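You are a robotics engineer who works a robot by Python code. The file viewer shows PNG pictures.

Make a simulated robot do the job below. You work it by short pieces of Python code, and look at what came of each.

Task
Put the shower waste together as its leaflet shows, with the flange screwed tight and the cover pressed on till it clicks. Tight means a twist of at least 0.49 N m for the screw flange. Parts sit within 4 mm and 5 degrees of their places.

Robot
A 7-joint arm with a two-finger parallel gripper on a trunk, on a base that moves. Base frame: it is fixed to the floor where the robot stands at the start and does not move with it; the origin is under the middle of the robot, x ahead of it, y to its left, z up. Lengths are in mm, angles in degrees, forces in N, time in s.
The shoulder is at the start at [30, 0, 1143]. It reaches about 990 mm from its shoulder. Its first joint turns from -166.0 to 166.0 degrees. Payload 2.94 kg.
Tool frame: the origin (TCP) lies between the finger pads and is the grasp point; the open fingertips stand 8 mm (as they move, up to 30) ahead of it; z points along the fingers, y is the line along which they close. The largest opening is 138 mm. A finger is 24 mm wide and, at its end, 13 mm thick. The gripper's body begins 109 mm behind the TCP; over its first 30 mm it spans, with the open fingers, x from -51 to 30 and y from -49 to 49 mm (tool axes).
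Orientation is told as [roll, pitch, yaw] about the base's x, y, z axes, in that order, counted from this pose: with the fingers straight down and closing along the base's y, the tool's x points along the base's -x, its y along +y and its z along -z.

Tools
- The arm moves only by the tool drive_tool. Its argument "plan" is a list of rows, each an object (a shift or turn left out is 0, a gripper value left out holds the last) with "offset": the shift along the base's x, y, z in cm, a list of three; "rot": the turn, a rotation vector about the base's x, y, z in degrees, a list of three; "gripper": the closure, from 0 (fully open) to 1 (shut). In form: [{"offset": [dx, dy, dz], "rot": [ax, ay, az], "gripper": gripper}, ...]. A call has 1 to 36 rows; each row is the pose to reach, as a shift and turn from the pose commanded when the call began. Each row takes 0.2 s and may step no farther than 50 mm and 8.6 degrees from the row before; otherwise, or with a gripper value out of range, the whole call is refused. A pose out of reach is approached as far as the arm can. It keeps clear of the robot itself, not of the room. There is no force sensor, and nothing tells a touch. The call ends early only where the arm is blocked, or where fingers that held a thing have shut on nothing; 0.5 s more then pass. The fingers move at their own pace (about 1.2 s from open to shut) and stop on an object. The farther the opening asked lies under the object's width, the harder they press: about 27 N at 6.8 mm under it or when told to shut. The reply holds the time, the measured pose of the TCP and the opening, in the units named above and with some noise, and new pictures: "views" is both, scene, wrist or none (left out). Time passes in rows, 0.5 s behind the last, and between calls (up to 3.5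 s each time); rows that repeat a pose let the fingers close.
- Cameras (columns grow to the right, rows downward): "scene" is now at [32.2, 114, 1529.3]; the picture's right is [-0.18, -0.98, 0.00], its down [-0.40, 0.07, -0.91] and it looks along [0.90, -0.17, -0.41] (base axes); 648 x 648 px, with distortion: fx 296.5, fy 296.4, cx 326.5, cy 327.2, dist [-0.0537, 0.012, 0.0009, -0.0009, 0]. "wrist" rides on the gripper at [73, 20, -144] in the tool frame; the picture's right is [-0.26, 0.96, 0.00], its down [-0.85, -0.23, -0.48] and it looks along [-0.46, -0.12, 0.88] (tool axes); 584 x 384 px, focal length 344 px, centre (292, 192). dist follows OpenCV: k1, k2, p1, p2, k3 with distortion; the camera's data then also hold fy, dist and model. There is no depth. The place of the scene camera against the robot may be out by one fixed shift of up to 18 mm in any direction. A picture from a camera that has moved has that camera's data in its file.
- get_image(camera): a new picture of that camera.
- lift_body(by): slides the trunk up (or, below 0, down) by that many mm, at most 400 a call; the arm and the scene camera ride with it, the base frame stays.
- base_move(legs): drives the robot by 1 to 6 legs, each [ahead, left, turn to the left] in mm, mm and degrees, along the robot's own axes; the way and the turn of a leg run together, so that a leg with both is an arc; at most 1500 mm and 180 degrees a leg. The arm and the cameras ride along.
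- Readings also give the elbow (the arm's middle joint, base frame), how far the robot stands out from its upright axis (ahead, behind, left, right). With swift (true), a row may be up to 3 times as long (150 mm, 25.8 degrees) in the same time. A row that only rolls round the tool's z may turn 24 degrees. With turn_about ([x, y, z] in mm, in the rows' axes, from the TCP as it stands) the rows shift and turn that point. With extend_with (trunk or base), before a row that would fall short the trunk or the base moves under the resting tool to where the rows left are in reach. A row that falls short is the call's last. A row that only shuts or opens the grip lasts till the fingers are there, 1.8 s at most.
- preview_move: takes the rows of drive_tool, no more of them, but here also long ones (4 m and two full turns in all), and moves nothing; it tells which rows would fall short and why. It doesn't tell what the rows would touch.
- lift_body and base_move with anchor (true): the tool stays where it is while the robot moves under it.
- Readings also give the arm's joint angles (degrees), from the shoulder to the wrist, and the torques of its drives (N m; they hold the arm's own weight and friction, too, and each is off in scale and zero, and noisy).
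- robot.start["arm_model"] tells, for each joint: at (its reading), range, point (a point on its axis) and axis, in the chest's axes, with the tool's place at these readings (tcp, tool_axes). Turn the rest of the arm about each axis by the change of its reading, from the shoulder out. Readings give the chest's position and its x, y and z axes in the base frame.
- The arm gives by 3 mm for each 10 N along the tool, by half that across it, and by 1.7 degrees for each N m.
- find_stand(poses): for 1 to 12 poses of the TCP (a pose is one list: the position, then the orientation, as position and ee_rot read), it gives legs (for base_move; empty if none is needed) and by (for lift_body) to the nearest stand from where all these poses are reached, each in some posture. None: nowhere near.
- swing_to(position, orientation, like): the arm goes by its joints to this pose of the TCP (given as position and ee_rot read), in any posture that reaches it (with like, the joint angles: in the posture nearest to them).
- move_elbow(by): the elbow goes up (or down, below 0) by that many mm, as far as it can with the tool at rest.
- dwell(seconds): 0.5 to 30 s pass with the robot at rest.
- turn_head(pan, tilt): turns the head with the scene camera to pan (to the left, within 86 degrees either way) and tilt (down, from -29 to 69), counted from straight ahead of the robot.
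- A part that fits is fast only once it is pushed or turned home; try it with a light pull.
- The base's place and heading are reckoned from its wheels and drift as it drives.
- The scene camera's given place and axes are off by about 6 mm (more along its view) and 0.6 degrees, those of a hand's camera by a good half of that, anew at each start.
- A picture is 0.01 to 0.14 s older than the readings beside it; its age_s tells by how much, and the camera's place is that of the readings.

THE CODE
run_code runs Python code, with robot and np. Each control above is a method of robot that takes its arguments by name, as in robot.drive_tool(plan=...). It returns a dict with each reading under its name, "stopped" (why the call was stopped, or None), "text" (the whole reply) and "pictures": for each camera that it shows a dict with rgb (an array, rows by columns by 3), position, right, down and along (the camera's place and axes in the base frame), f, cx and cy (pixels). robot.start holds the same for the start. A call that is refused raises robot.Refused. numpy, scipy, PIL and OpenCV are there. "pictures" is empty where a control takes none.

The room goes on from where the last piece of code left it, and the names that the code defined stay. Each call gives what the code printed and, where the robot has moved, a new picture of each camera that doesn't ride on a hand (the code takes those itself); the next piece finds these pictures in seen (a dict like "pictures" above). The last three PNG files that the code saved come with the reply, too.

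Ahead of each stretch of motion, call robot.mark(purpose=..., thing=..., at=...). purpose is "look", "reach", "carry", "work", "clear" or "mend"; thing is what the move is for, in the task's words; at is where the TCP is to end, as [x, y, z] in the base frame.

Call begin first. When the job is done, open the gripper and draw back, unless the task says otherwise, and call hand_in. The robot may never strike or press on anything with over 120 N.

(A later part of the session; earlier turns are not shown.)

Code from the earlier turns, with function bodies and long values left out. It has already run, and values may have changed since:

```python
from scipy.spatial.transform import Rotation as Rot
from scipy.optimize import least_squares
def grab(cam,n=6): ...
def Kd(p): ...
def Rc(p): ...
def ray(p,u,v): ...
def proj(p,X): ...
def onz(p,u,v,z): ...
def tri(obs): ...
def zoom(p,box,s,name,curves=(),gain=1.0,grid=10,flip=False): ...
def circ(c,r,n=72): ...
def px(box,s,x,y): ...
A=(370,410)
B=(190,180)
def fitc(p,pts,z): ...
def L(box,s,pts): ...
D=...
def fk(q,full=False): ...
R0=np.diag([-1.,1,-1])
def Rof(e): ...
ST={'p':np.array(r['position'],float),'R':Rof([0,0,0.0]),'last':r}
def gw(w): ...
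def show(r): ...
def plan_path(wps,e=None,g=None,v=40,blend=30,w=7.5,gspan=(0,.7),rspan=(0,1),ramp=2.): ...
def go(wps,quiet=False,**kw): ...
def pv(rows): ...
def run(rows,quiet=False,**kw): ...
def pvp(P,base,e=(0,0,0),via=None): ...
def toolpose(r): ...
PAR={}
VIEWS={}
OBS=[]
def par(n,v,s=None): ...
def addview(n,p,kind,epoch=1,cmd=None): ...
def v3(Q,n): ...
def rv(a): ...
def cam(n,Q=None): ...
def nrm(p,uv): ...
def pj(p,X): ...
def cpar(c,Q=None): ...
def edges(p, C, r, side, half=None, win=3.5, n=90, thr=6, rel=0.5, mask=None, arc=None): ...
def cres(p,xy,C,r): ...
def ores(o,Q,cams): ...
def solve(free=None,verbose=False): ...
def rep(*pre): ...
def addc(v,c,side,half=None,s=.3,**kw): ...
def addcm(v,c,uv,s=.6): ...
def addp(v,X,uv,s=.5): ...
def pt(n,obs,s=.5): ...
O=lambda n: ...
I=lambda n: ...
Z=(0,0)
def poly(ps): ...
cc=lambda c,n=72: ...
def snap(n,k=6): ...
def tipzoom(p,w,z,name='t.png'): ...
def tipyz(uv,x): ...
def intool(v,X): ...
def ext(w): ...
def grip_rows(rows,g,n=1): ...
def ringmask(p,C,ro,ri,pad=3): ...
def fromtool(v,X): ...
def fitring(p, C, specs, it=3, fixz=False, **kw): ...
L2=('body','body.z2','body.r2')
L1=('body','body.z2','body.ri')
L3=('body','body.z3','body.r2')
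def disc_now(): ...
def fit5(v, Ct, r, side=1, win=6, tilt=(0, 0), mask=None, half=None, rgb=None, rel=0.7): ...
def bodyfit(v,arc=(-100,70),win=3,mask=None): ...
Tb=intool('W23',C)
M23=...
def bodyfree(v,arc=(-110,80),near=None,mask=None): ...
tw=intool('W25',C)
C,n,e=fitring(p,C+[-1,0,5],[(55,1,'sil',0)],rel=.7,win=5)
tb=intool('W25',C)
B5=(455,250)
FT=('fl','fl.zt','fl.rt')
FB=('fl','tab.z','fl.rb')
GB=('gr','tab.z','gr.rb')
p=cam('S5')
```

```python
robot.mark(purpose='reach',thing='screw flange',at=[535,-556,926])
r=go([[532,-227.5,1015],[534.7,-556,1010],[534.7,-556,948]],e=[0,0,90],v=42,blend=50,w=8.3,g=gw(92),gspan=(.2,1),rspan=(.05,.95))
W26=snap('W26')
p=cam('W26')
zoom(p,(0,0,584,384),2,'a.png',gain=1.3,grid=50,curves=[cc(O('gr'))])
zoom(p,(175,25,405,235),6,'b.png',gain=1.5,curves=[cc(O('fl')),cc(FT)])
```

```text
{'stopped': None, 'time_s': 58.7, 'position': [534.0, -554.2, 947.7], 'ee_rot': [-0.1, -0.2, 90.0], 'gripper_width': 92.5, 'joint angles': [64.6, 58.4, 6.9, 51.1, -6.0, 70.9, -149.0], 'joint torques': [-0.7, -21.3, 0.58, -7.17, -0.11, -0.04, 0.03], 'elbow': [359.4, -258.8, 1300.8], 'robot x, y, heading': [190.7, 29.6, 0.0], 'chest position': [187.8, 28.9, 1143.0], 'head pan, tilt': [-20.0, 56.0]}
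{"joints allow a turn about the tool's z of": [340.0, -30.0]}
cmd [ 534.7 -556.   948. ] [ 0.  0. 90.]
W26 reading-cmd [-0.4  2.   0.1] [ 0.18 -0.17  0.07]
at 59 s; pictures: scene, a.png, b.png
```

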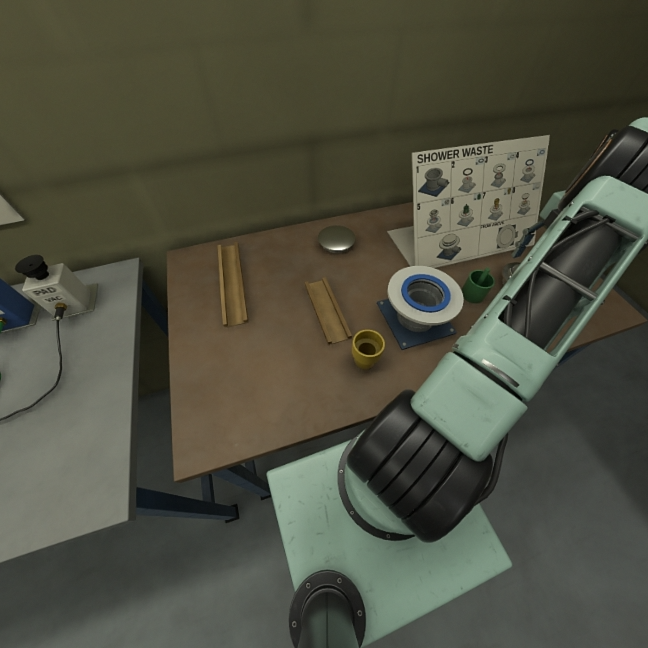

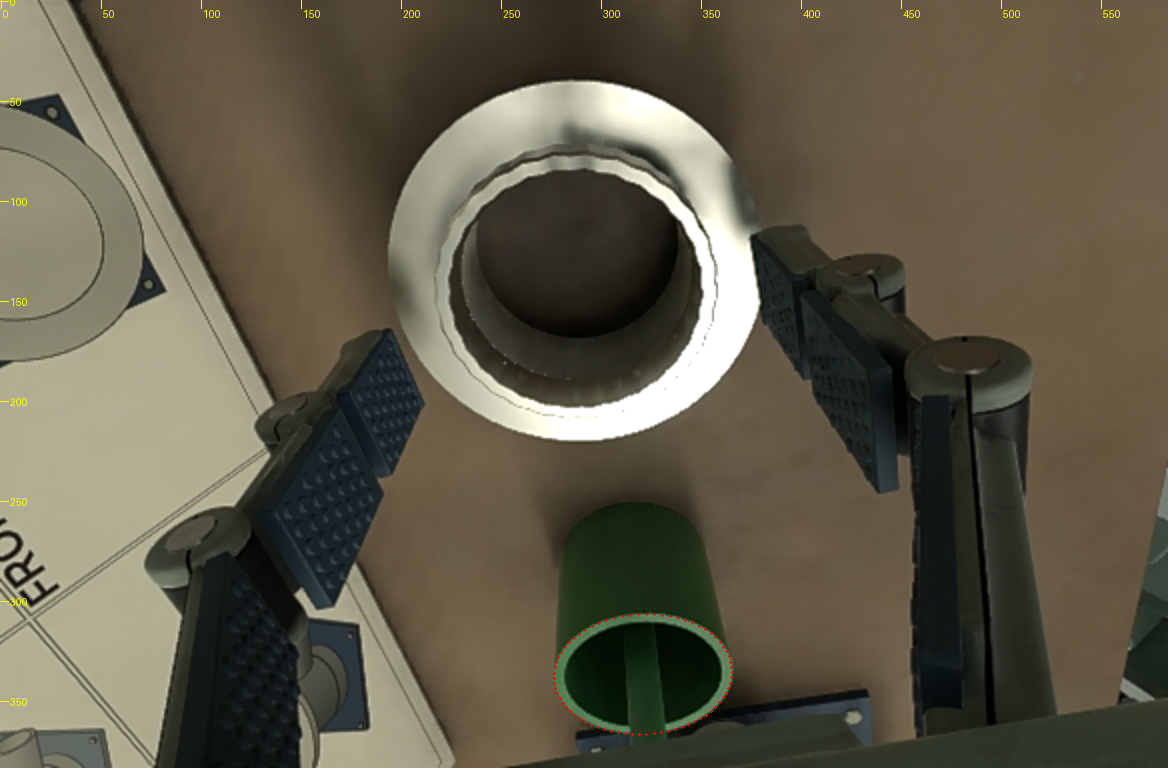

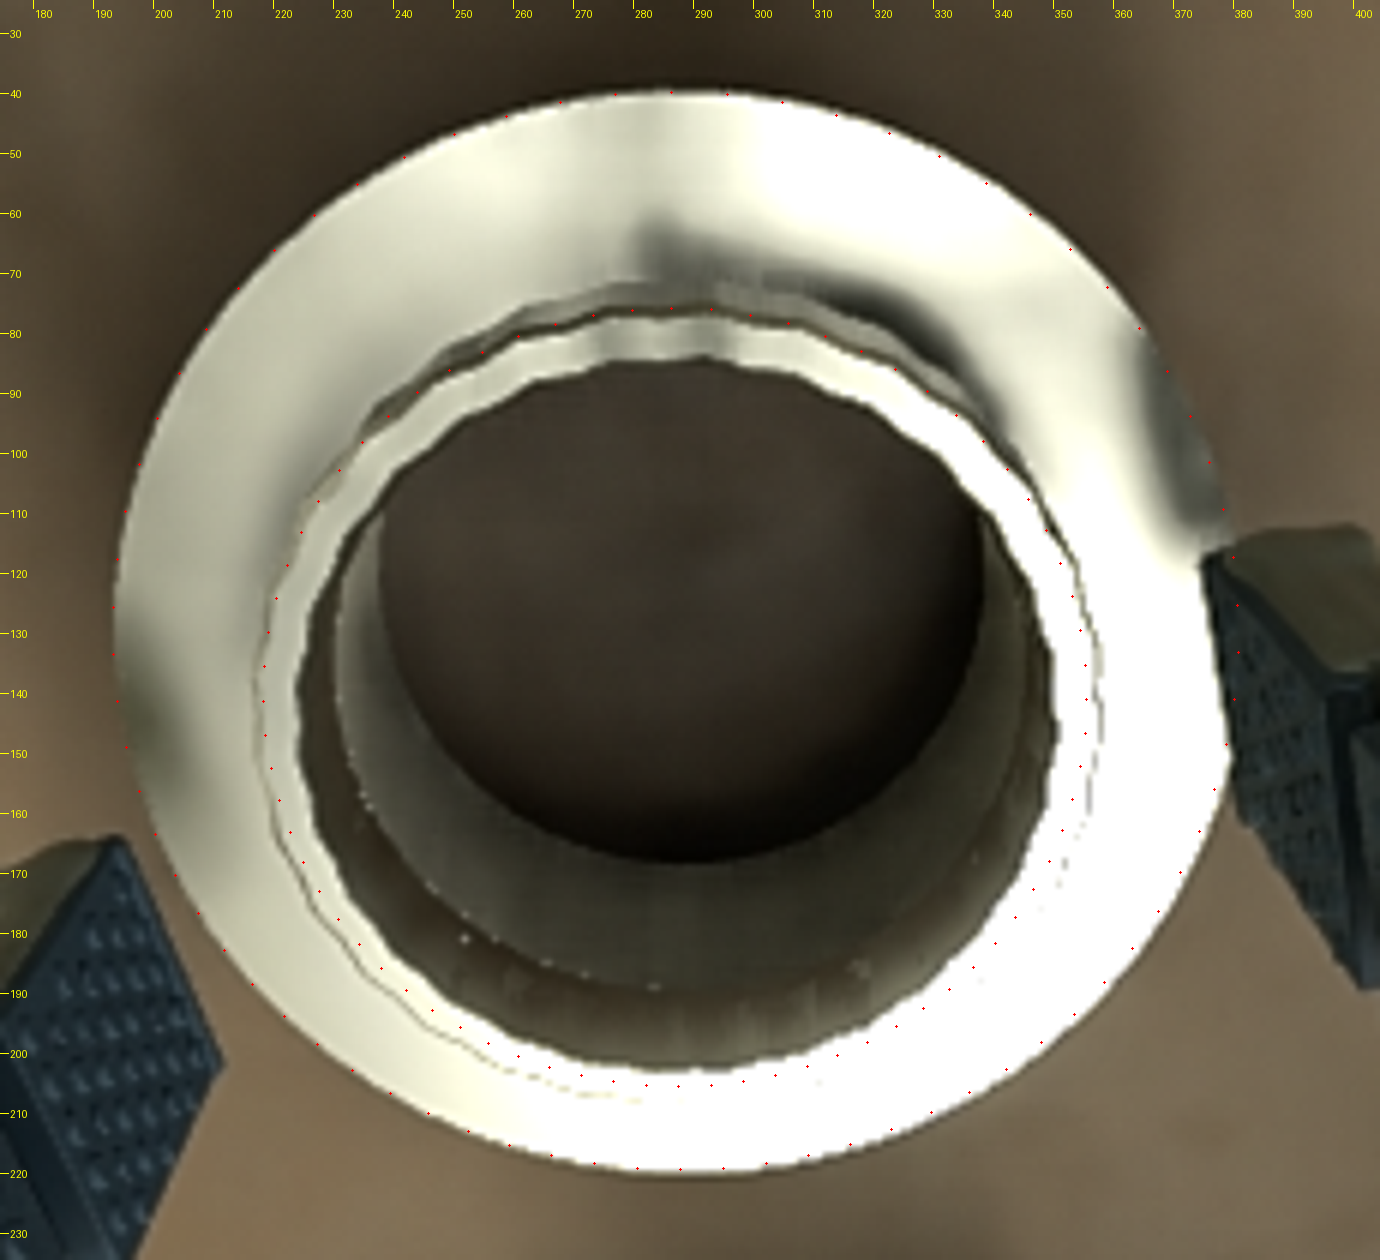

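```python
B26=(175,25)
par('fl.ri',35);par('fl.rti',35.5);par('fl.zi',890)
FI=('fl','fl.zt','fl.rti');FIB=('fl','tab.z','fl.ri');FIM=('fl','fl.zi','fl.ri');FCB=('fl','fl.z','fl.rt')
addc('W26',O('fl'),1,None,win=2.5,rel=.8)
addcm('W26',FT,L(B26,6,[(254,700),(670,311),(1101,710),(630,1102),(420,1022),(1060,880)]),.4)
addcm('W26',FI,L(B26,6,[(298,700),(670,359),(1058,720),(690,1071)]),.4)
addcm('W26',FIB,L(B26,6,[(379,560),(680,863),(985,570)]),.4)
addcm('W26',FIM,L(B26,6,[(334,660),(670,990),(1027,660)]),.4)
addcm('W26',FCB,L(B26,6,[(670,283),(540,298),(790,296)]),.4)
addcm('W26',O('gr'),L(Z,2,[(555,676),(643,613),(732,672),(610,730)]));addcm('W26',GB,L(Z,2,[(640,502),(570,535),(695,525)]))
solve();addc('W26',FI,-1,None,win=2,rel=.9);solve(verbose=False);rep('fl','gr','tab','wt','wr','W26.t')
print([(o['v'],o['c'][1:],np.round(o['res'],1).tolist() if len(o['res'])<8 else round(np.std(o['res']),2)) for o in OBS if 'c' in o and o['c'][0]=='fl'])
print(intool('W26',cpar(O('fl'))[0]),intool('W26',cpar(FT)[0]))
zoom(cam('W0'),(100,250,200,340),10,'a.png',gain=1.5,curves=[cc(c) for c in(O('fl'),FT,FB,FCB,FIM,FIB)])
zoom(cam('S5'),(490,250,555,310),16,'b.png',gain=1.5,curves=[cc(c) for c in(O('fl'),FT,FB,FCB)])
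```

```text
wt0=1.18±0.2  wr0=0.00±0.1  wt1=1.86±0.2  wr1=-0.22±0.0  wt2=5.79±0.7  wr2=0.01±0.0  gr.x=548.83±0.3  gr.y=-414.58±0.4  gr.z=920.68±0.6  gr.ro=31.86±0.1  gr.ri=29.00±100.0  fl.x=535.03±0.4  fl.y=-555.49±0.5  fl.z=895.27±0.8  fl.ro=55.03±0.2  fl.zt=907.31±0.7  fl.rt=39.26±0.2  fl.zb=861.00±100.0  fl.rb=39.48±0.8  tab.z=860.64±0.6  gr.zs=954.95±0.9  gr.rb=30.93±0.4  W26.t0=0.04±0.4  W26.t1=0.10±0.5  W26.t2=0.11±0.4  fl.ri=34.26±0.2  fl.rti=35.26±0.2  fl.zi=891.57±0.9
[('W0', ('fl.z', 'fl.ro'), [0.3, 0.1, 0.4, -0.8, -0.9]), ('W0', ('fl.zt', 'fl.rt'), [1.9, -0.8, -0.6, 1.6]), ('S5', ('fl.z', 'fl.ro'), [-0.1, -0.0, -0.1, -0.1, 0.6]), ('S5', ('fl.zt', 'fl.rt'), [-0.5, 0.8, 0.9, 0.2, -1.1]), ('W0', ('tab.z', 'fl.rb'), [-0.4, 0.3, 0.3, -0.2]), ('S5', ('tab.z', 'fl.rb'), [0.1, -0.2, -0.0]), ('W26', ('fl.z', 'fl.ro'), np.float64(0.66)), ('W26', ('fl.zt', 'fl.rt'), [-0.1, 0.4, 0.1, 0.3, 0.1, 0.1]), ('W26', ('tab.z', 'fl.ri'), [0.1, 1.2, 0.2]), ('W26', ('fl.zi', 'fl.ri'), [-0.3, 0.1, -0.5]), ('W26', ('fl.z', 'fl.rt'), [-0.2, -1.4, -0.6]), ('W26', ('fl.zt', 'fl.rti'), np.float64(0.31))]
[ 0.99 -0.15 53.07] [ 0.97 -0.17 41.03]
at 59 s; pictures: a.png, b.png
```

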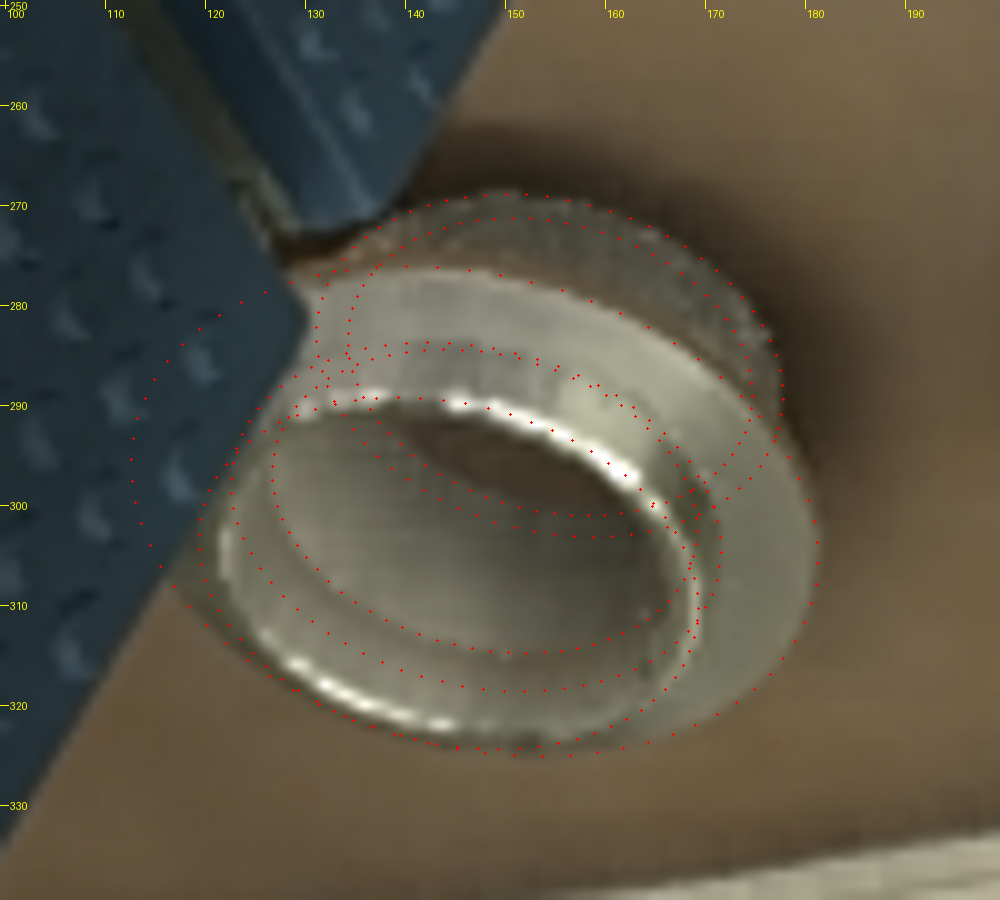

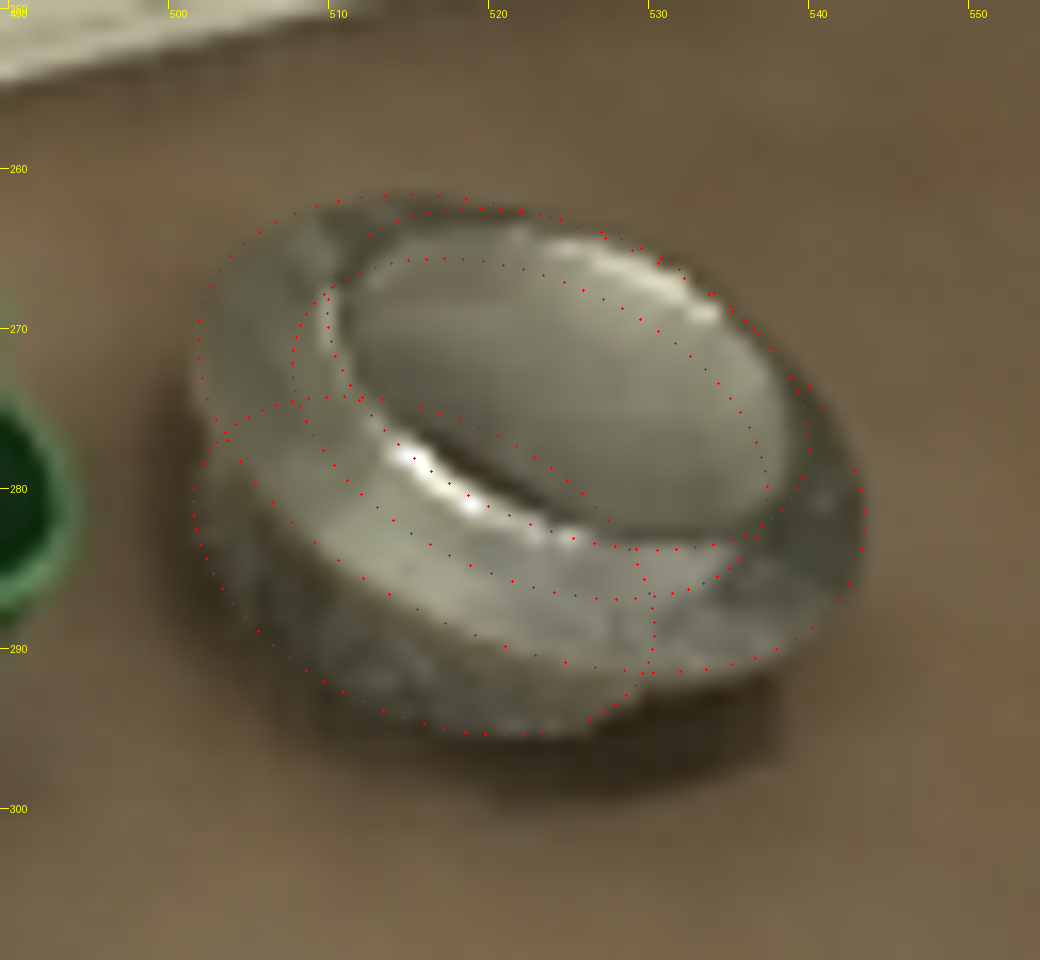

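```python
def tb(v): return ST['R'].as_matrix()@R0@np.array(v,float)
r=run(grip_rows(plan_path([ST['p']+tb([1.0,-.15,21.7])],v=14),1.0))
W27=snap('W27')
def flfit(v,t0,win=4):
    p=cam(v);m=poly([[(250,420),(330,340),(410,305),(460,400),(400,500),(300,620),(150,560)],[(710,225),(800,215),(930,270),(930,500),(790,420),(715,330)]])
    C,n,e=fitring(p,fromtool(v,t0),[(PAR['fl.ro'],1,None,0),(PAR['fl.rti'],-1,None,12.04)],rel=.85,win=win,mask=m);return intool(v,C),n,e
Tf,n,e=flfit('W27',[0,0,31.4]);print(Tf,n,e)
zoom(cam('W27'),(100,0,480,300),3.5,'a.png',gain=1.3,curves=[circ(fromtool('W27',Tf),55)])
assert 76<r['gripper_width']<82 and abs(Tf[0])<1.5 and Tf[2]<33
robot.mark(purpose='carry',thing='screw flange',at=[533,-228,1000])
r=go([ST['p']+[0,0,20]],v=12,ramp=1)
W28=snap('W28');print(flfit('W28',Tf))
zoom(cam('W28'),(100,0,480,300),3.5,'b.png',gain=1.3)
```

```text
{'stopped': None, 'time_s': 60.4, 'position': [534.1, -555.3, 927.3], 'ee_rot': [0.0, -0.2, 89.9], 'gripper_width': 79.2, 'joint angles': [64.6, 59.9, 6.8, 51.6, -6.2, 68.9, -148.8], 'joint torques': [-0.2, -20.31, 1.1, -6.29, 0.1, -0.2, -0.07], 'elbow': [363.7, -264.0, 1293.2], 'robot x, y, heading': [190.7, 29.6, 0.0], 'chest position': [187.7, 29.1, 1143.1], 'head pan, tilt': [-20.0, 56.0]}
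{"joints allow a turn about the tool's z of": [340.0, -30.0]}
cmd [ 534.85 -557.    926.3 ] [ 0.  0. 90.]
W27 reading-cmd [0.25 2.4  1.3 ] [0.19 0.06 0.04]
[ 0.25  0.02 32.06] 133 0.2
{'stopped': None, 'time_s': 61.2, 'position': [536.4, -555.2, 946.6], 'ee_rot': [0.0, -0.2, 90.0], 'gripper_width': 79.2, 'joint angles': [64.5, 58.8, 6.9, 50.5, -6.2, 71.1, -148.8], 'joint torques': [-0.58, -21.29, 1.07, -8.0, 0.02, 0.04, -0.02], 'elbow': [360.8, -260.9, 1300.0], 'robot x, y, heading': [190.7, 29.7, 0.0], 'chest position': [187.8, 28.9, 1143.0], 'head pan, tilt': [-20.0, 56.0]}
{"joints allow a turn about the tool's z of": [340.0, -30.0]}
cmd [ 534.85 -557.    946.3 ] [ 0.  0. 90.]
W28 reading-cmd [2.15 2.1  2.6 ] [ 0.16 -0.04 -0.03]
(array([ 0.24,  0.02, 32.07]), 133, 0.2)
at 61 s; pictures: scene, a.png, b.png
```

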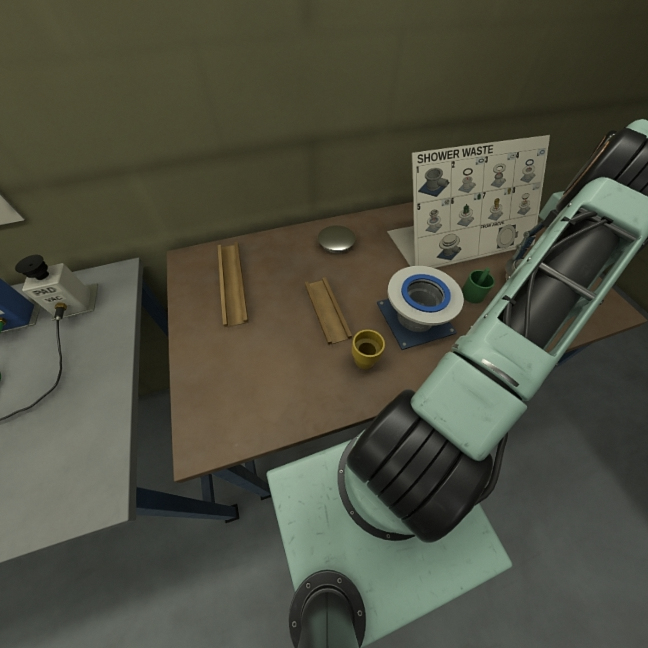

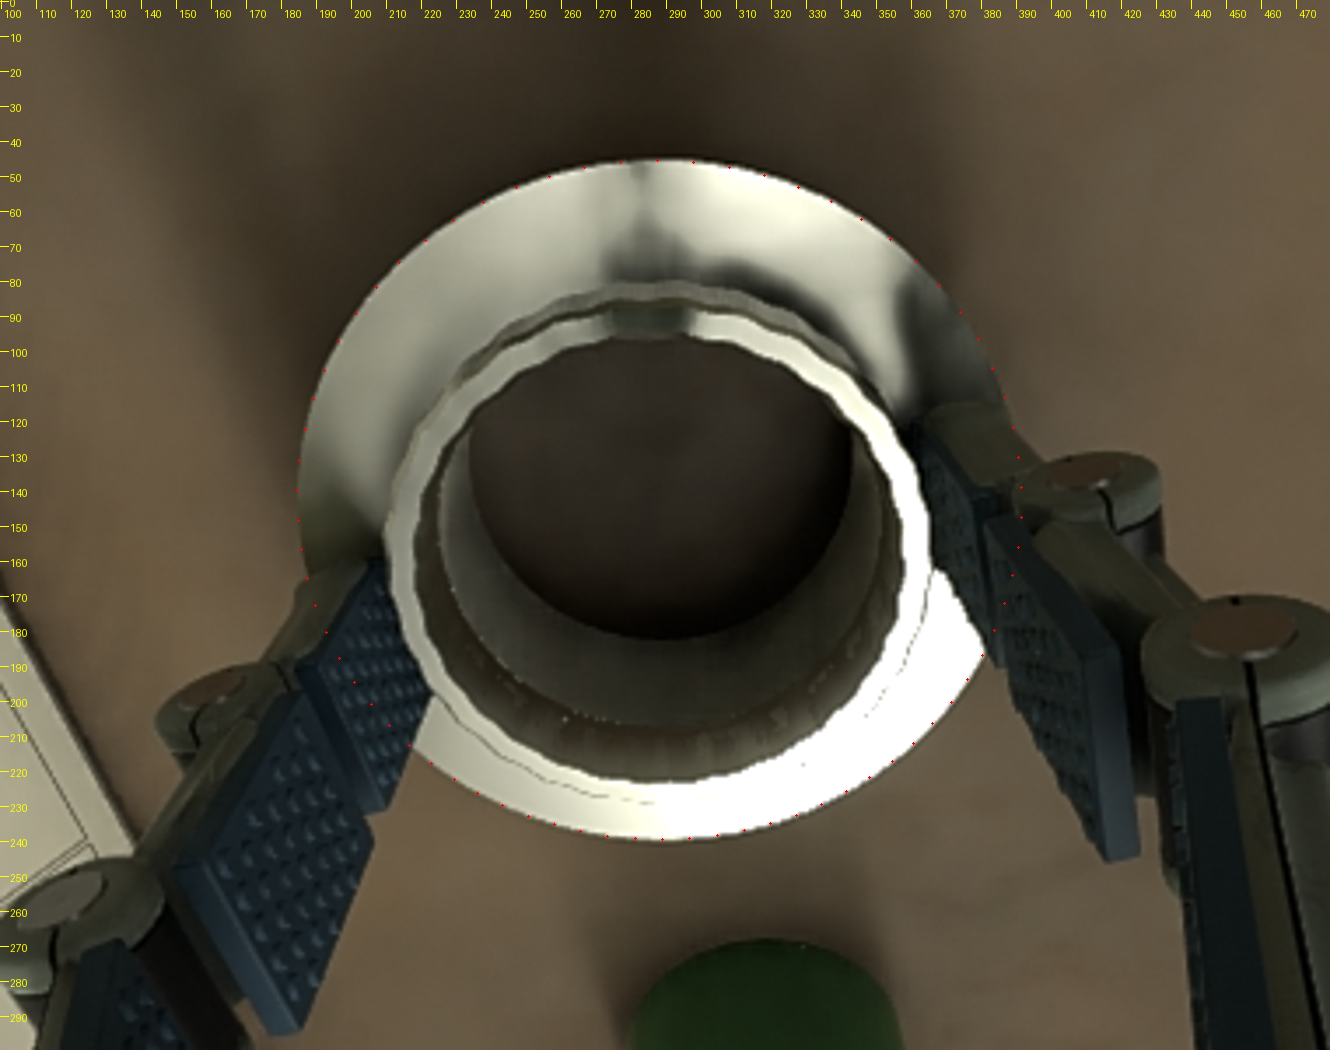

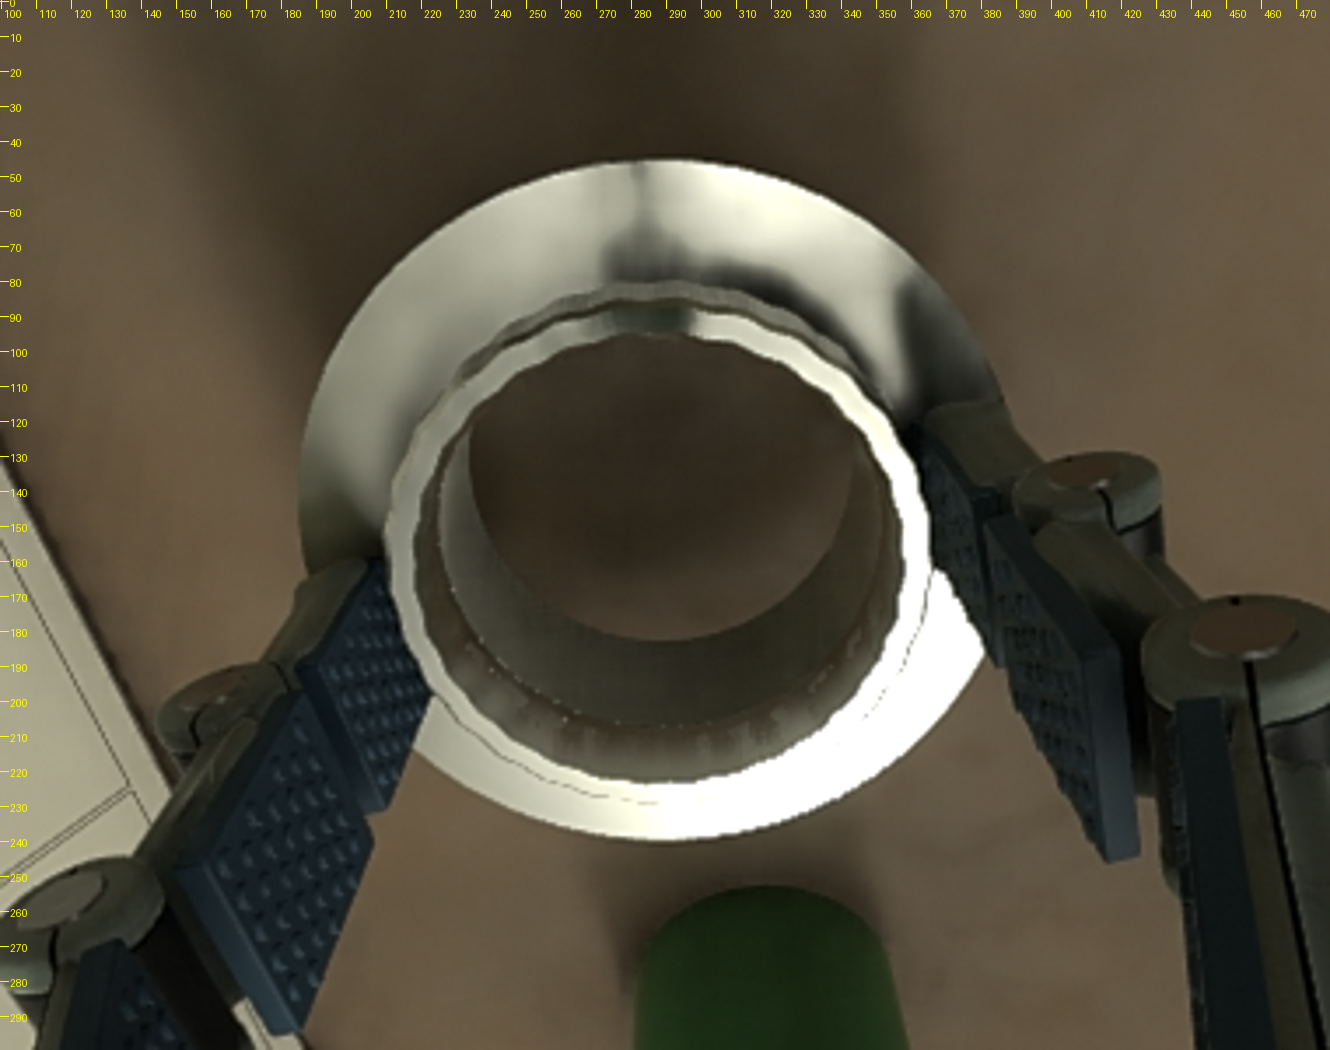

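```python
p0=ST['p']
r=go([[p0[0],p0[1],1052],[532.3,-228.3,1052],[532.3,-228.3,1035]],e=[0,0,120],v=35,blend=45,ramp=2.5,rspan=(.3,.95))
W29=snap('W29');print(flfit('W29',Tf))
p=cam('W29')
zoom(p,(100,0,480,300),4,'a.png',gain=1.3,curves=[circ([533.9,-227.4,957.4],85),circ([532.2,-226.1,962.3],55),cc(L1),cc(L2),cc(L3)])
zoom(p,(215,80,365,200),9,'b.png',gain=3.5,curves=[cc(L1),cc(L2),cc(L3)])
```

```text
{'stopped': None, 'time_s': 64.6, 'position': [532.7, -229.8, 1032.9], 'ee_rot': [0.0, -0.3, 120.1], 'gripper_width': 79.2, 'joint angles': [56.6, 12.4, 19.1, 115.1, -4.7, 53.6, -155.1], 'joint torques': [-0.57, -10.41, 0.76, -6.99, -0.09, -0.01, 0.04], 'elbow': [287.6, -54.4, 1488.7], 'robot x, y, heading': [190.7, 29.6, 0.0], 'chest position': [187.9, 28.8, 1143.0], 'head pan, tilt': [-20.0, 56.0]}
{"joints allow a turn about the tool's z of": [340.0, -20.0]}
cmd [ 532.3 -228.3 1035. ] [  0.   0. 120.]
W29 reading-cmd [ 0.82  1.82 -0.8 ] [0.37 0.1  0.18]
(array([ 0.24,  0.08, 32.02]), 133, 0.21)
at 65 s; pictures: scene, a.png, b.png
```

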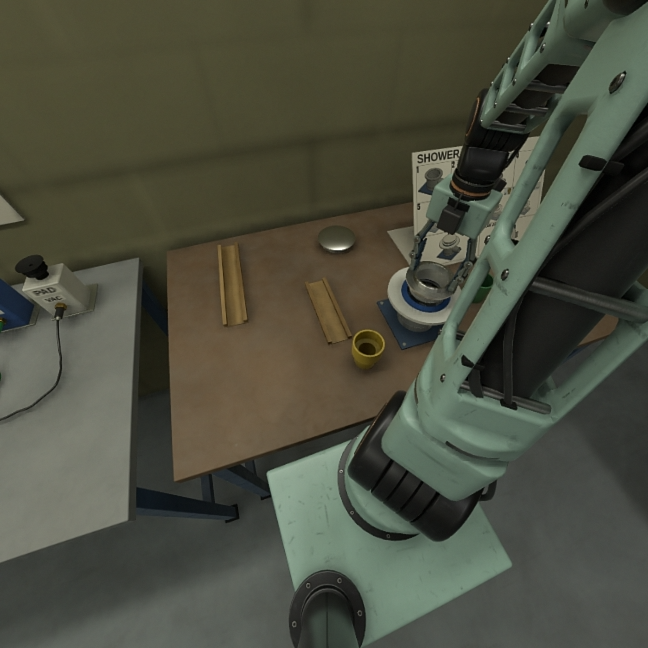

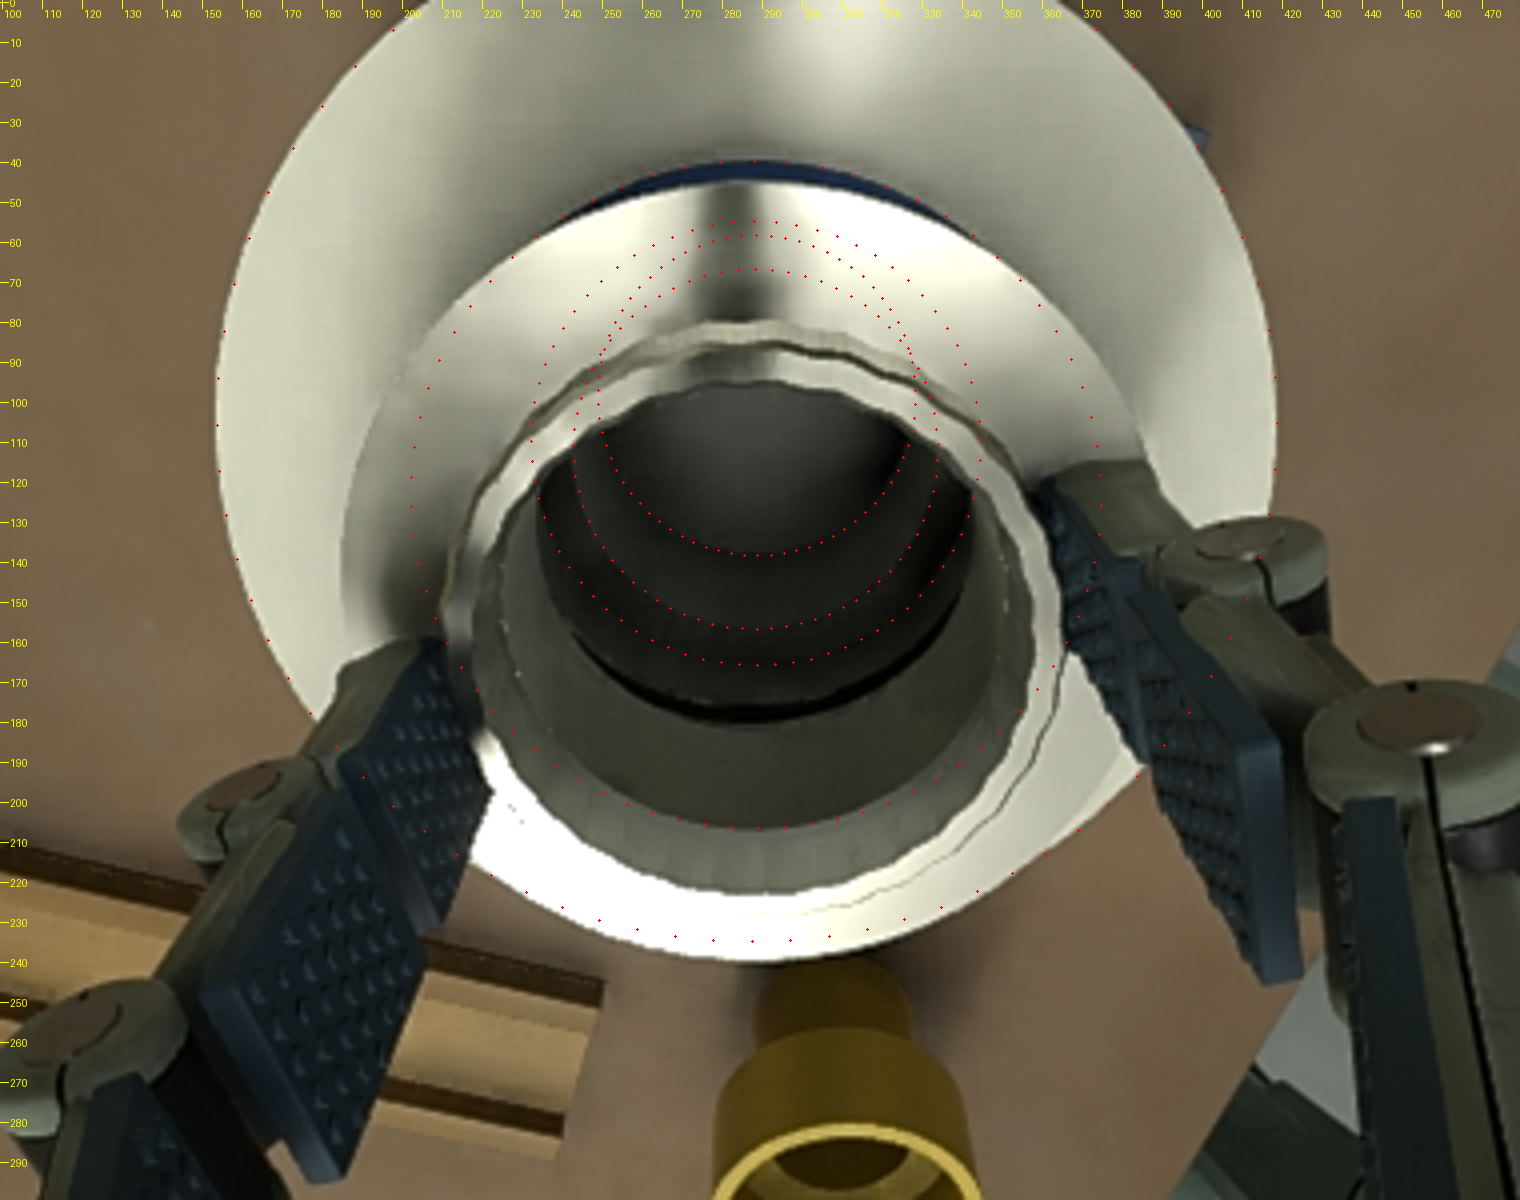

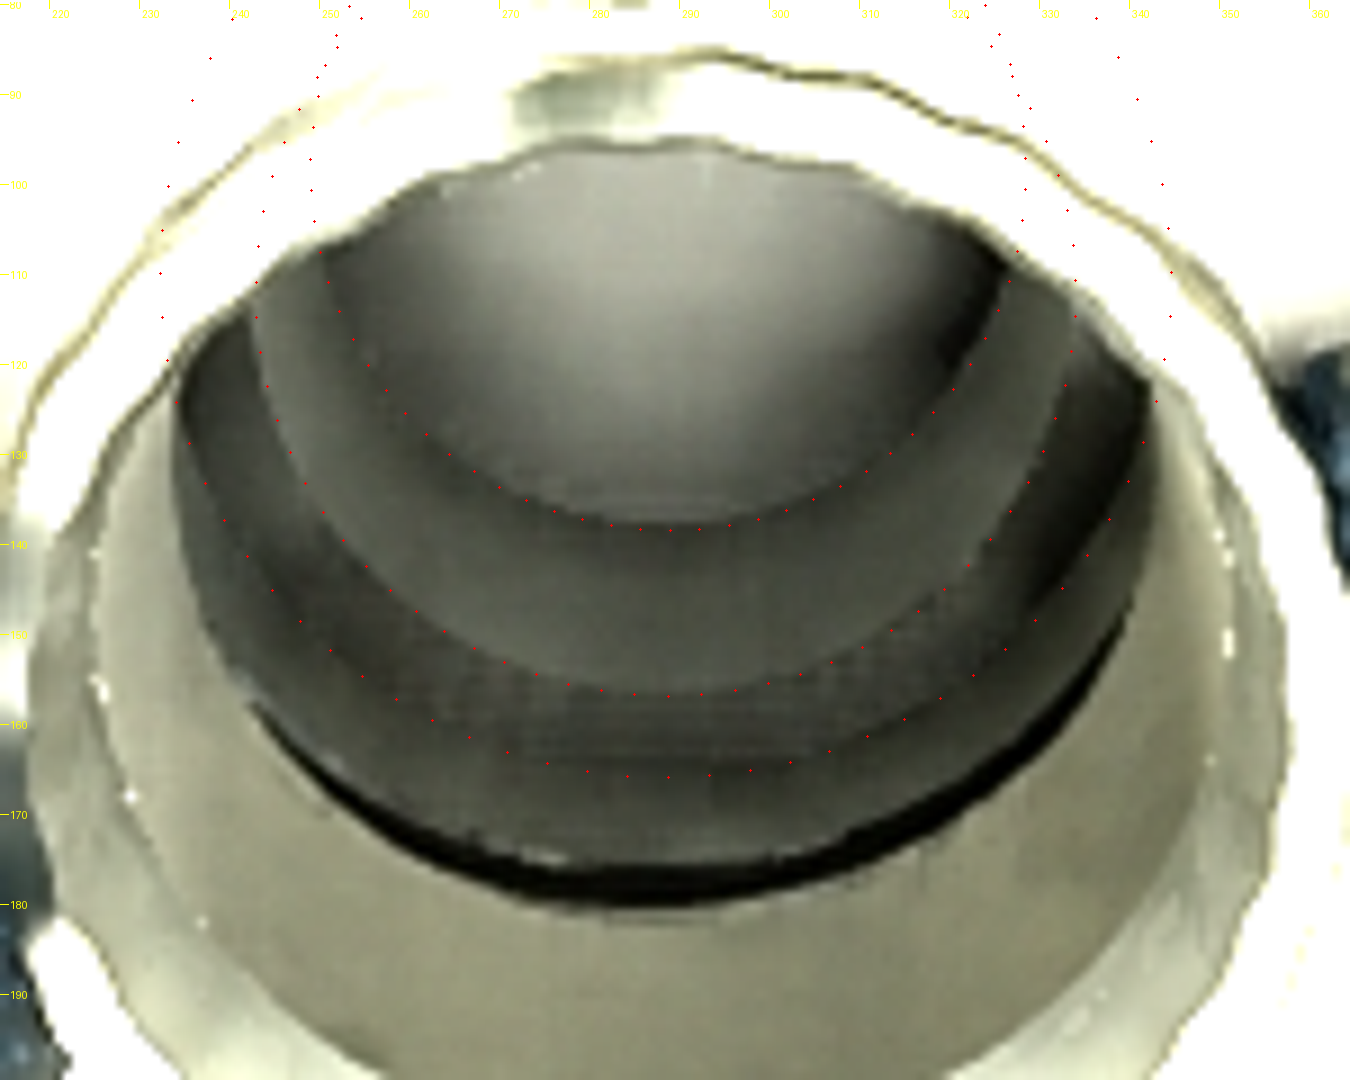

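```python
MF=poly([[(250,420),(330,340),(410,305),(460,400),(400,500),(300,620),(150,560)],[(710,225),(800,215),(930,270),(930,500),(790,420),(715,330)]])
def whfit(v,m=None):
    p=cam(v);C,n,e=fitring(p,[533.9,-227.4,957.4],[(85,1,None,0)],rel=.7,win=4,mask=m,n=150);return intool(v,C),n,e
m=MF|ringmask(p,fromtool('W29',Tf),55,0,4)
tw,n,e=whfit('W29',m);print('white',tw,n,e,'base',tb(tw))
b=bodyfree('W29',arc=(45,165));print(b,tb(b[0]))
print('flange',tb(Tf))
x,n,e,q=fit5('W28',Tf,55.03,win=3,mask=MF);print(x,n,e)
x,n,e,q=fit5('W29',tw,85,win=3,mask=m);print(x,n,e)
```

```text
white [ 1.44 -1.19 77.52] 51 0.1 base [  1.75  -0.66 -77.52]
(array([ 2.72,  0.09, 87.96]), 171, 0.2) [  1.29  -2.4  -87.96]
flange [  0.11  -0.22 -32.06]
[ 0.22 -0.01 32.15 -0.23  0.09] 102 0.09
[ 1.39 -1.2  77.51 -0.08  0.42] 52 0.1
at 65 s; pictures: none, as the robot has not moved
```

```python
p0=ST['p']
r=go([p0+[.6,-.5,-2.5],p0+[.6,-.7,-22]],v=7,blend=1)
def state(v,pic=True):
    snap(v,4);p=cam(v);tf,n,e=flfit(v,Tf);m=MF|ringmask(p,fromtool(v,tf),55,0,4);tw,n2,e2=whfit(v,m)
    print(v,'flange',tf,e,'white',tw,e2,'white-flange(base)',tb(tw-tf),'gap',round(tw[2]-tf[2]-8.8,2))
    if pic: zoom(p,(100,0,480,300),3.5,'a.png',gain=1.6,curves=[cc(L2),cc(L3)])
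    return tf,tw
tf,tw=state('W30');print(bodyfree('W30',arc=(45,165)))
```

```text
{'stopped': None, 'time_s': 66.0, 'position': [532.1, -228.1, 1013.5], 'ee_rot': [0.0, -0.3, 120.0], 'gripper_width': 79.2, 'joint angles': [56.2, 14.4, 18.7, 116.4, -5.7, 50.3, -154.4], 'joint torques': [-0.71, -10.59, 0.67, -6.47, -0.17, -0.11, 0.01], 'elbow': [290.6, -63.9, 1483.7], 'robot x, y, heading': [190.7, 29.6, 0.0], 'chest position': [187.9, 28.9, 1143.0], 'head pan, tilt': [-20.0, 56.0]}
{"joints allow a turn about the tool's z of": [360.0, -20.0]}
cmd [ 532.9 -229.  1013. ] [  0.   0. 120.]
W30 reading-cmd [-0.18  0.72  0.7 ] [ 0.42 -0.06  0.11]
W30 flange [ 0.22  0.   32.91] 0.6 white [ 0.16 -1.61 56.75] 0.1 white-flange(base) [  1.36   0.86 -23.84] gap 15.04
(array([ 1.21, -0.42, 67.28]), 173, 0.2)
at 66 s; pictures: scene, a.png
```

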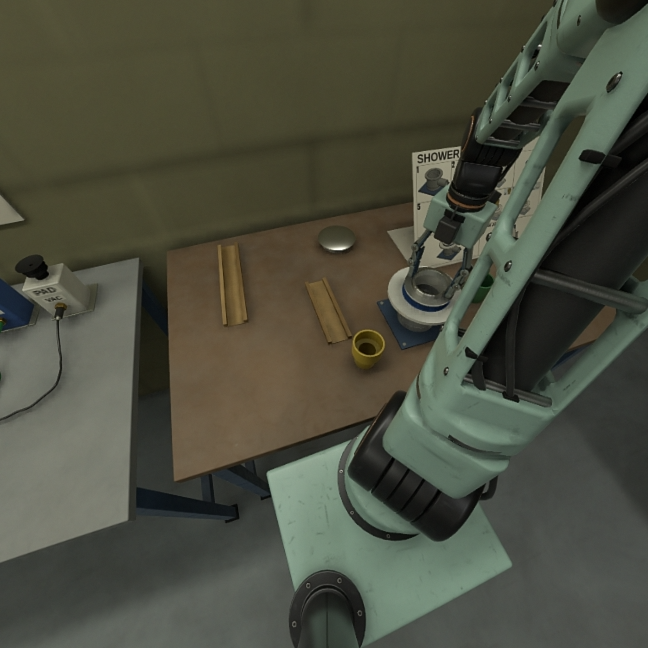

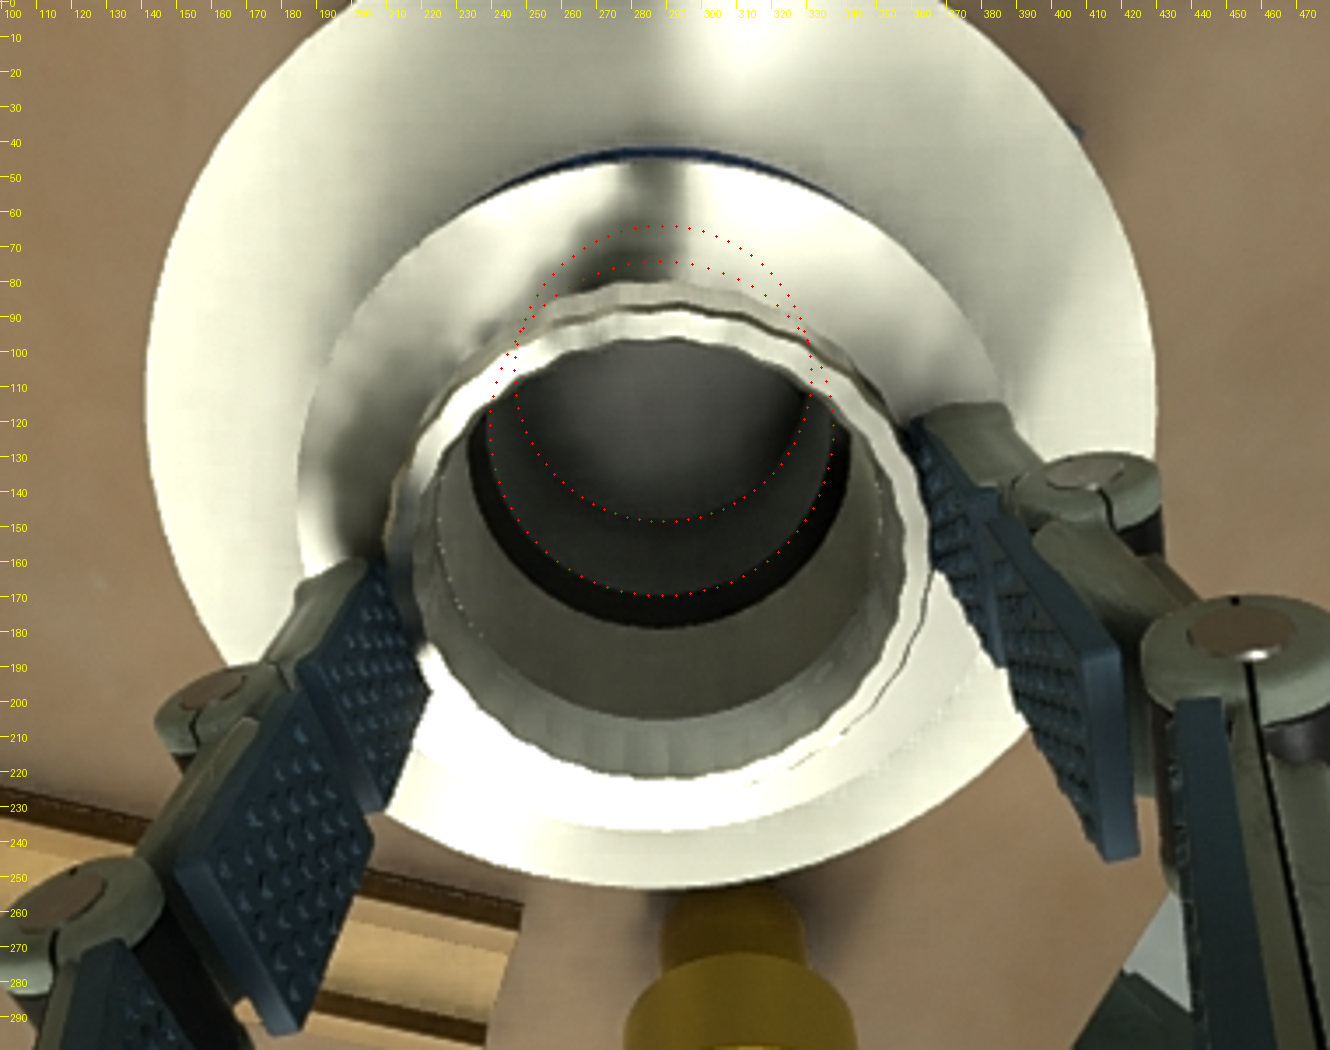

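```python
def fitpose(v,x0,specs,wins=(4,3,2,2),mask=None,rgb=None):
    T=cam('T');T['rgb']=VIEWS[v][0]['rgb'] if rgb is None else rgb;x=np.array(x0,float)
    def local(x):
        Rr=Rot.from_rotvec([x[3],x[4],0],degrees=True).as_matrix()@R0
        q=dict(T);q['position']=Rr.T@(T['position']-x[:3]);q['M']=T['M']@Rr;q['right'],q['down'],q['along']=q['M'];return q
    for wn in wins:
        E=[(nrm(T,e),s) for s in specs for e in [edges(local(x),np.array([0,0,s[3]]),s[0],s[1],s[2],**{**dict(win=wn,rel=.9,mask=mask,n=90,thr=2),**(s[4] if len(s)>4 else {})})] if len(e)>3]
        def f(y):
            q=local(y);return np.concatenate([cres(q,xy,np.array([0,0,s[3]]),s[0]) for xy,s in E])
        o=least_squares(f,x,loss='cauchy',f_scale=wn/4);x=o.x
    return x,len(o.fun),round(float(np.median(abs(o.fun))),2),local(x)
FS=[(55.03,1,None,0),(35.26,-1,None,12.04),(34.5,-1,None,-34.6,dict(arc=(-95,65),n=45)),(34.26,-1,None,-3.7,dict(arc=(-95,65),n=45))]
for v in('W27','W29','W30'):
    x,n,e,q=fitpose(v,np.r_[Tf,0,0],FS,mask=MF);print(v,x,n,e)
print(fit5('W30',tw,85,win=3,mask=MF)[:3])
zoom(q,(160,30,420,260),5.5,'a.png',gain=1.1,curves=[circ([0,0,s[3]],s[0]) for s in FS])
S6=grab('scene',8);zoom(S6,(380,250,480,340),12,'b.png',gain=1.4)
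```

```text
W27 [ 0.4   0.03 31.62 -0.39  1.05] 222 0.3
W29 [ 0.37  0.08 31.79 -0.41  0.67] 221 0.33
W30 [ 0.68  0.13 31.5  -0.66  3.32] 224 0.38
(array([ 0.02, -1.55, 56.66, -0.02,  0.4 ]), 89, 0.1)
at 66 s; pictures: a.png, b.png
```

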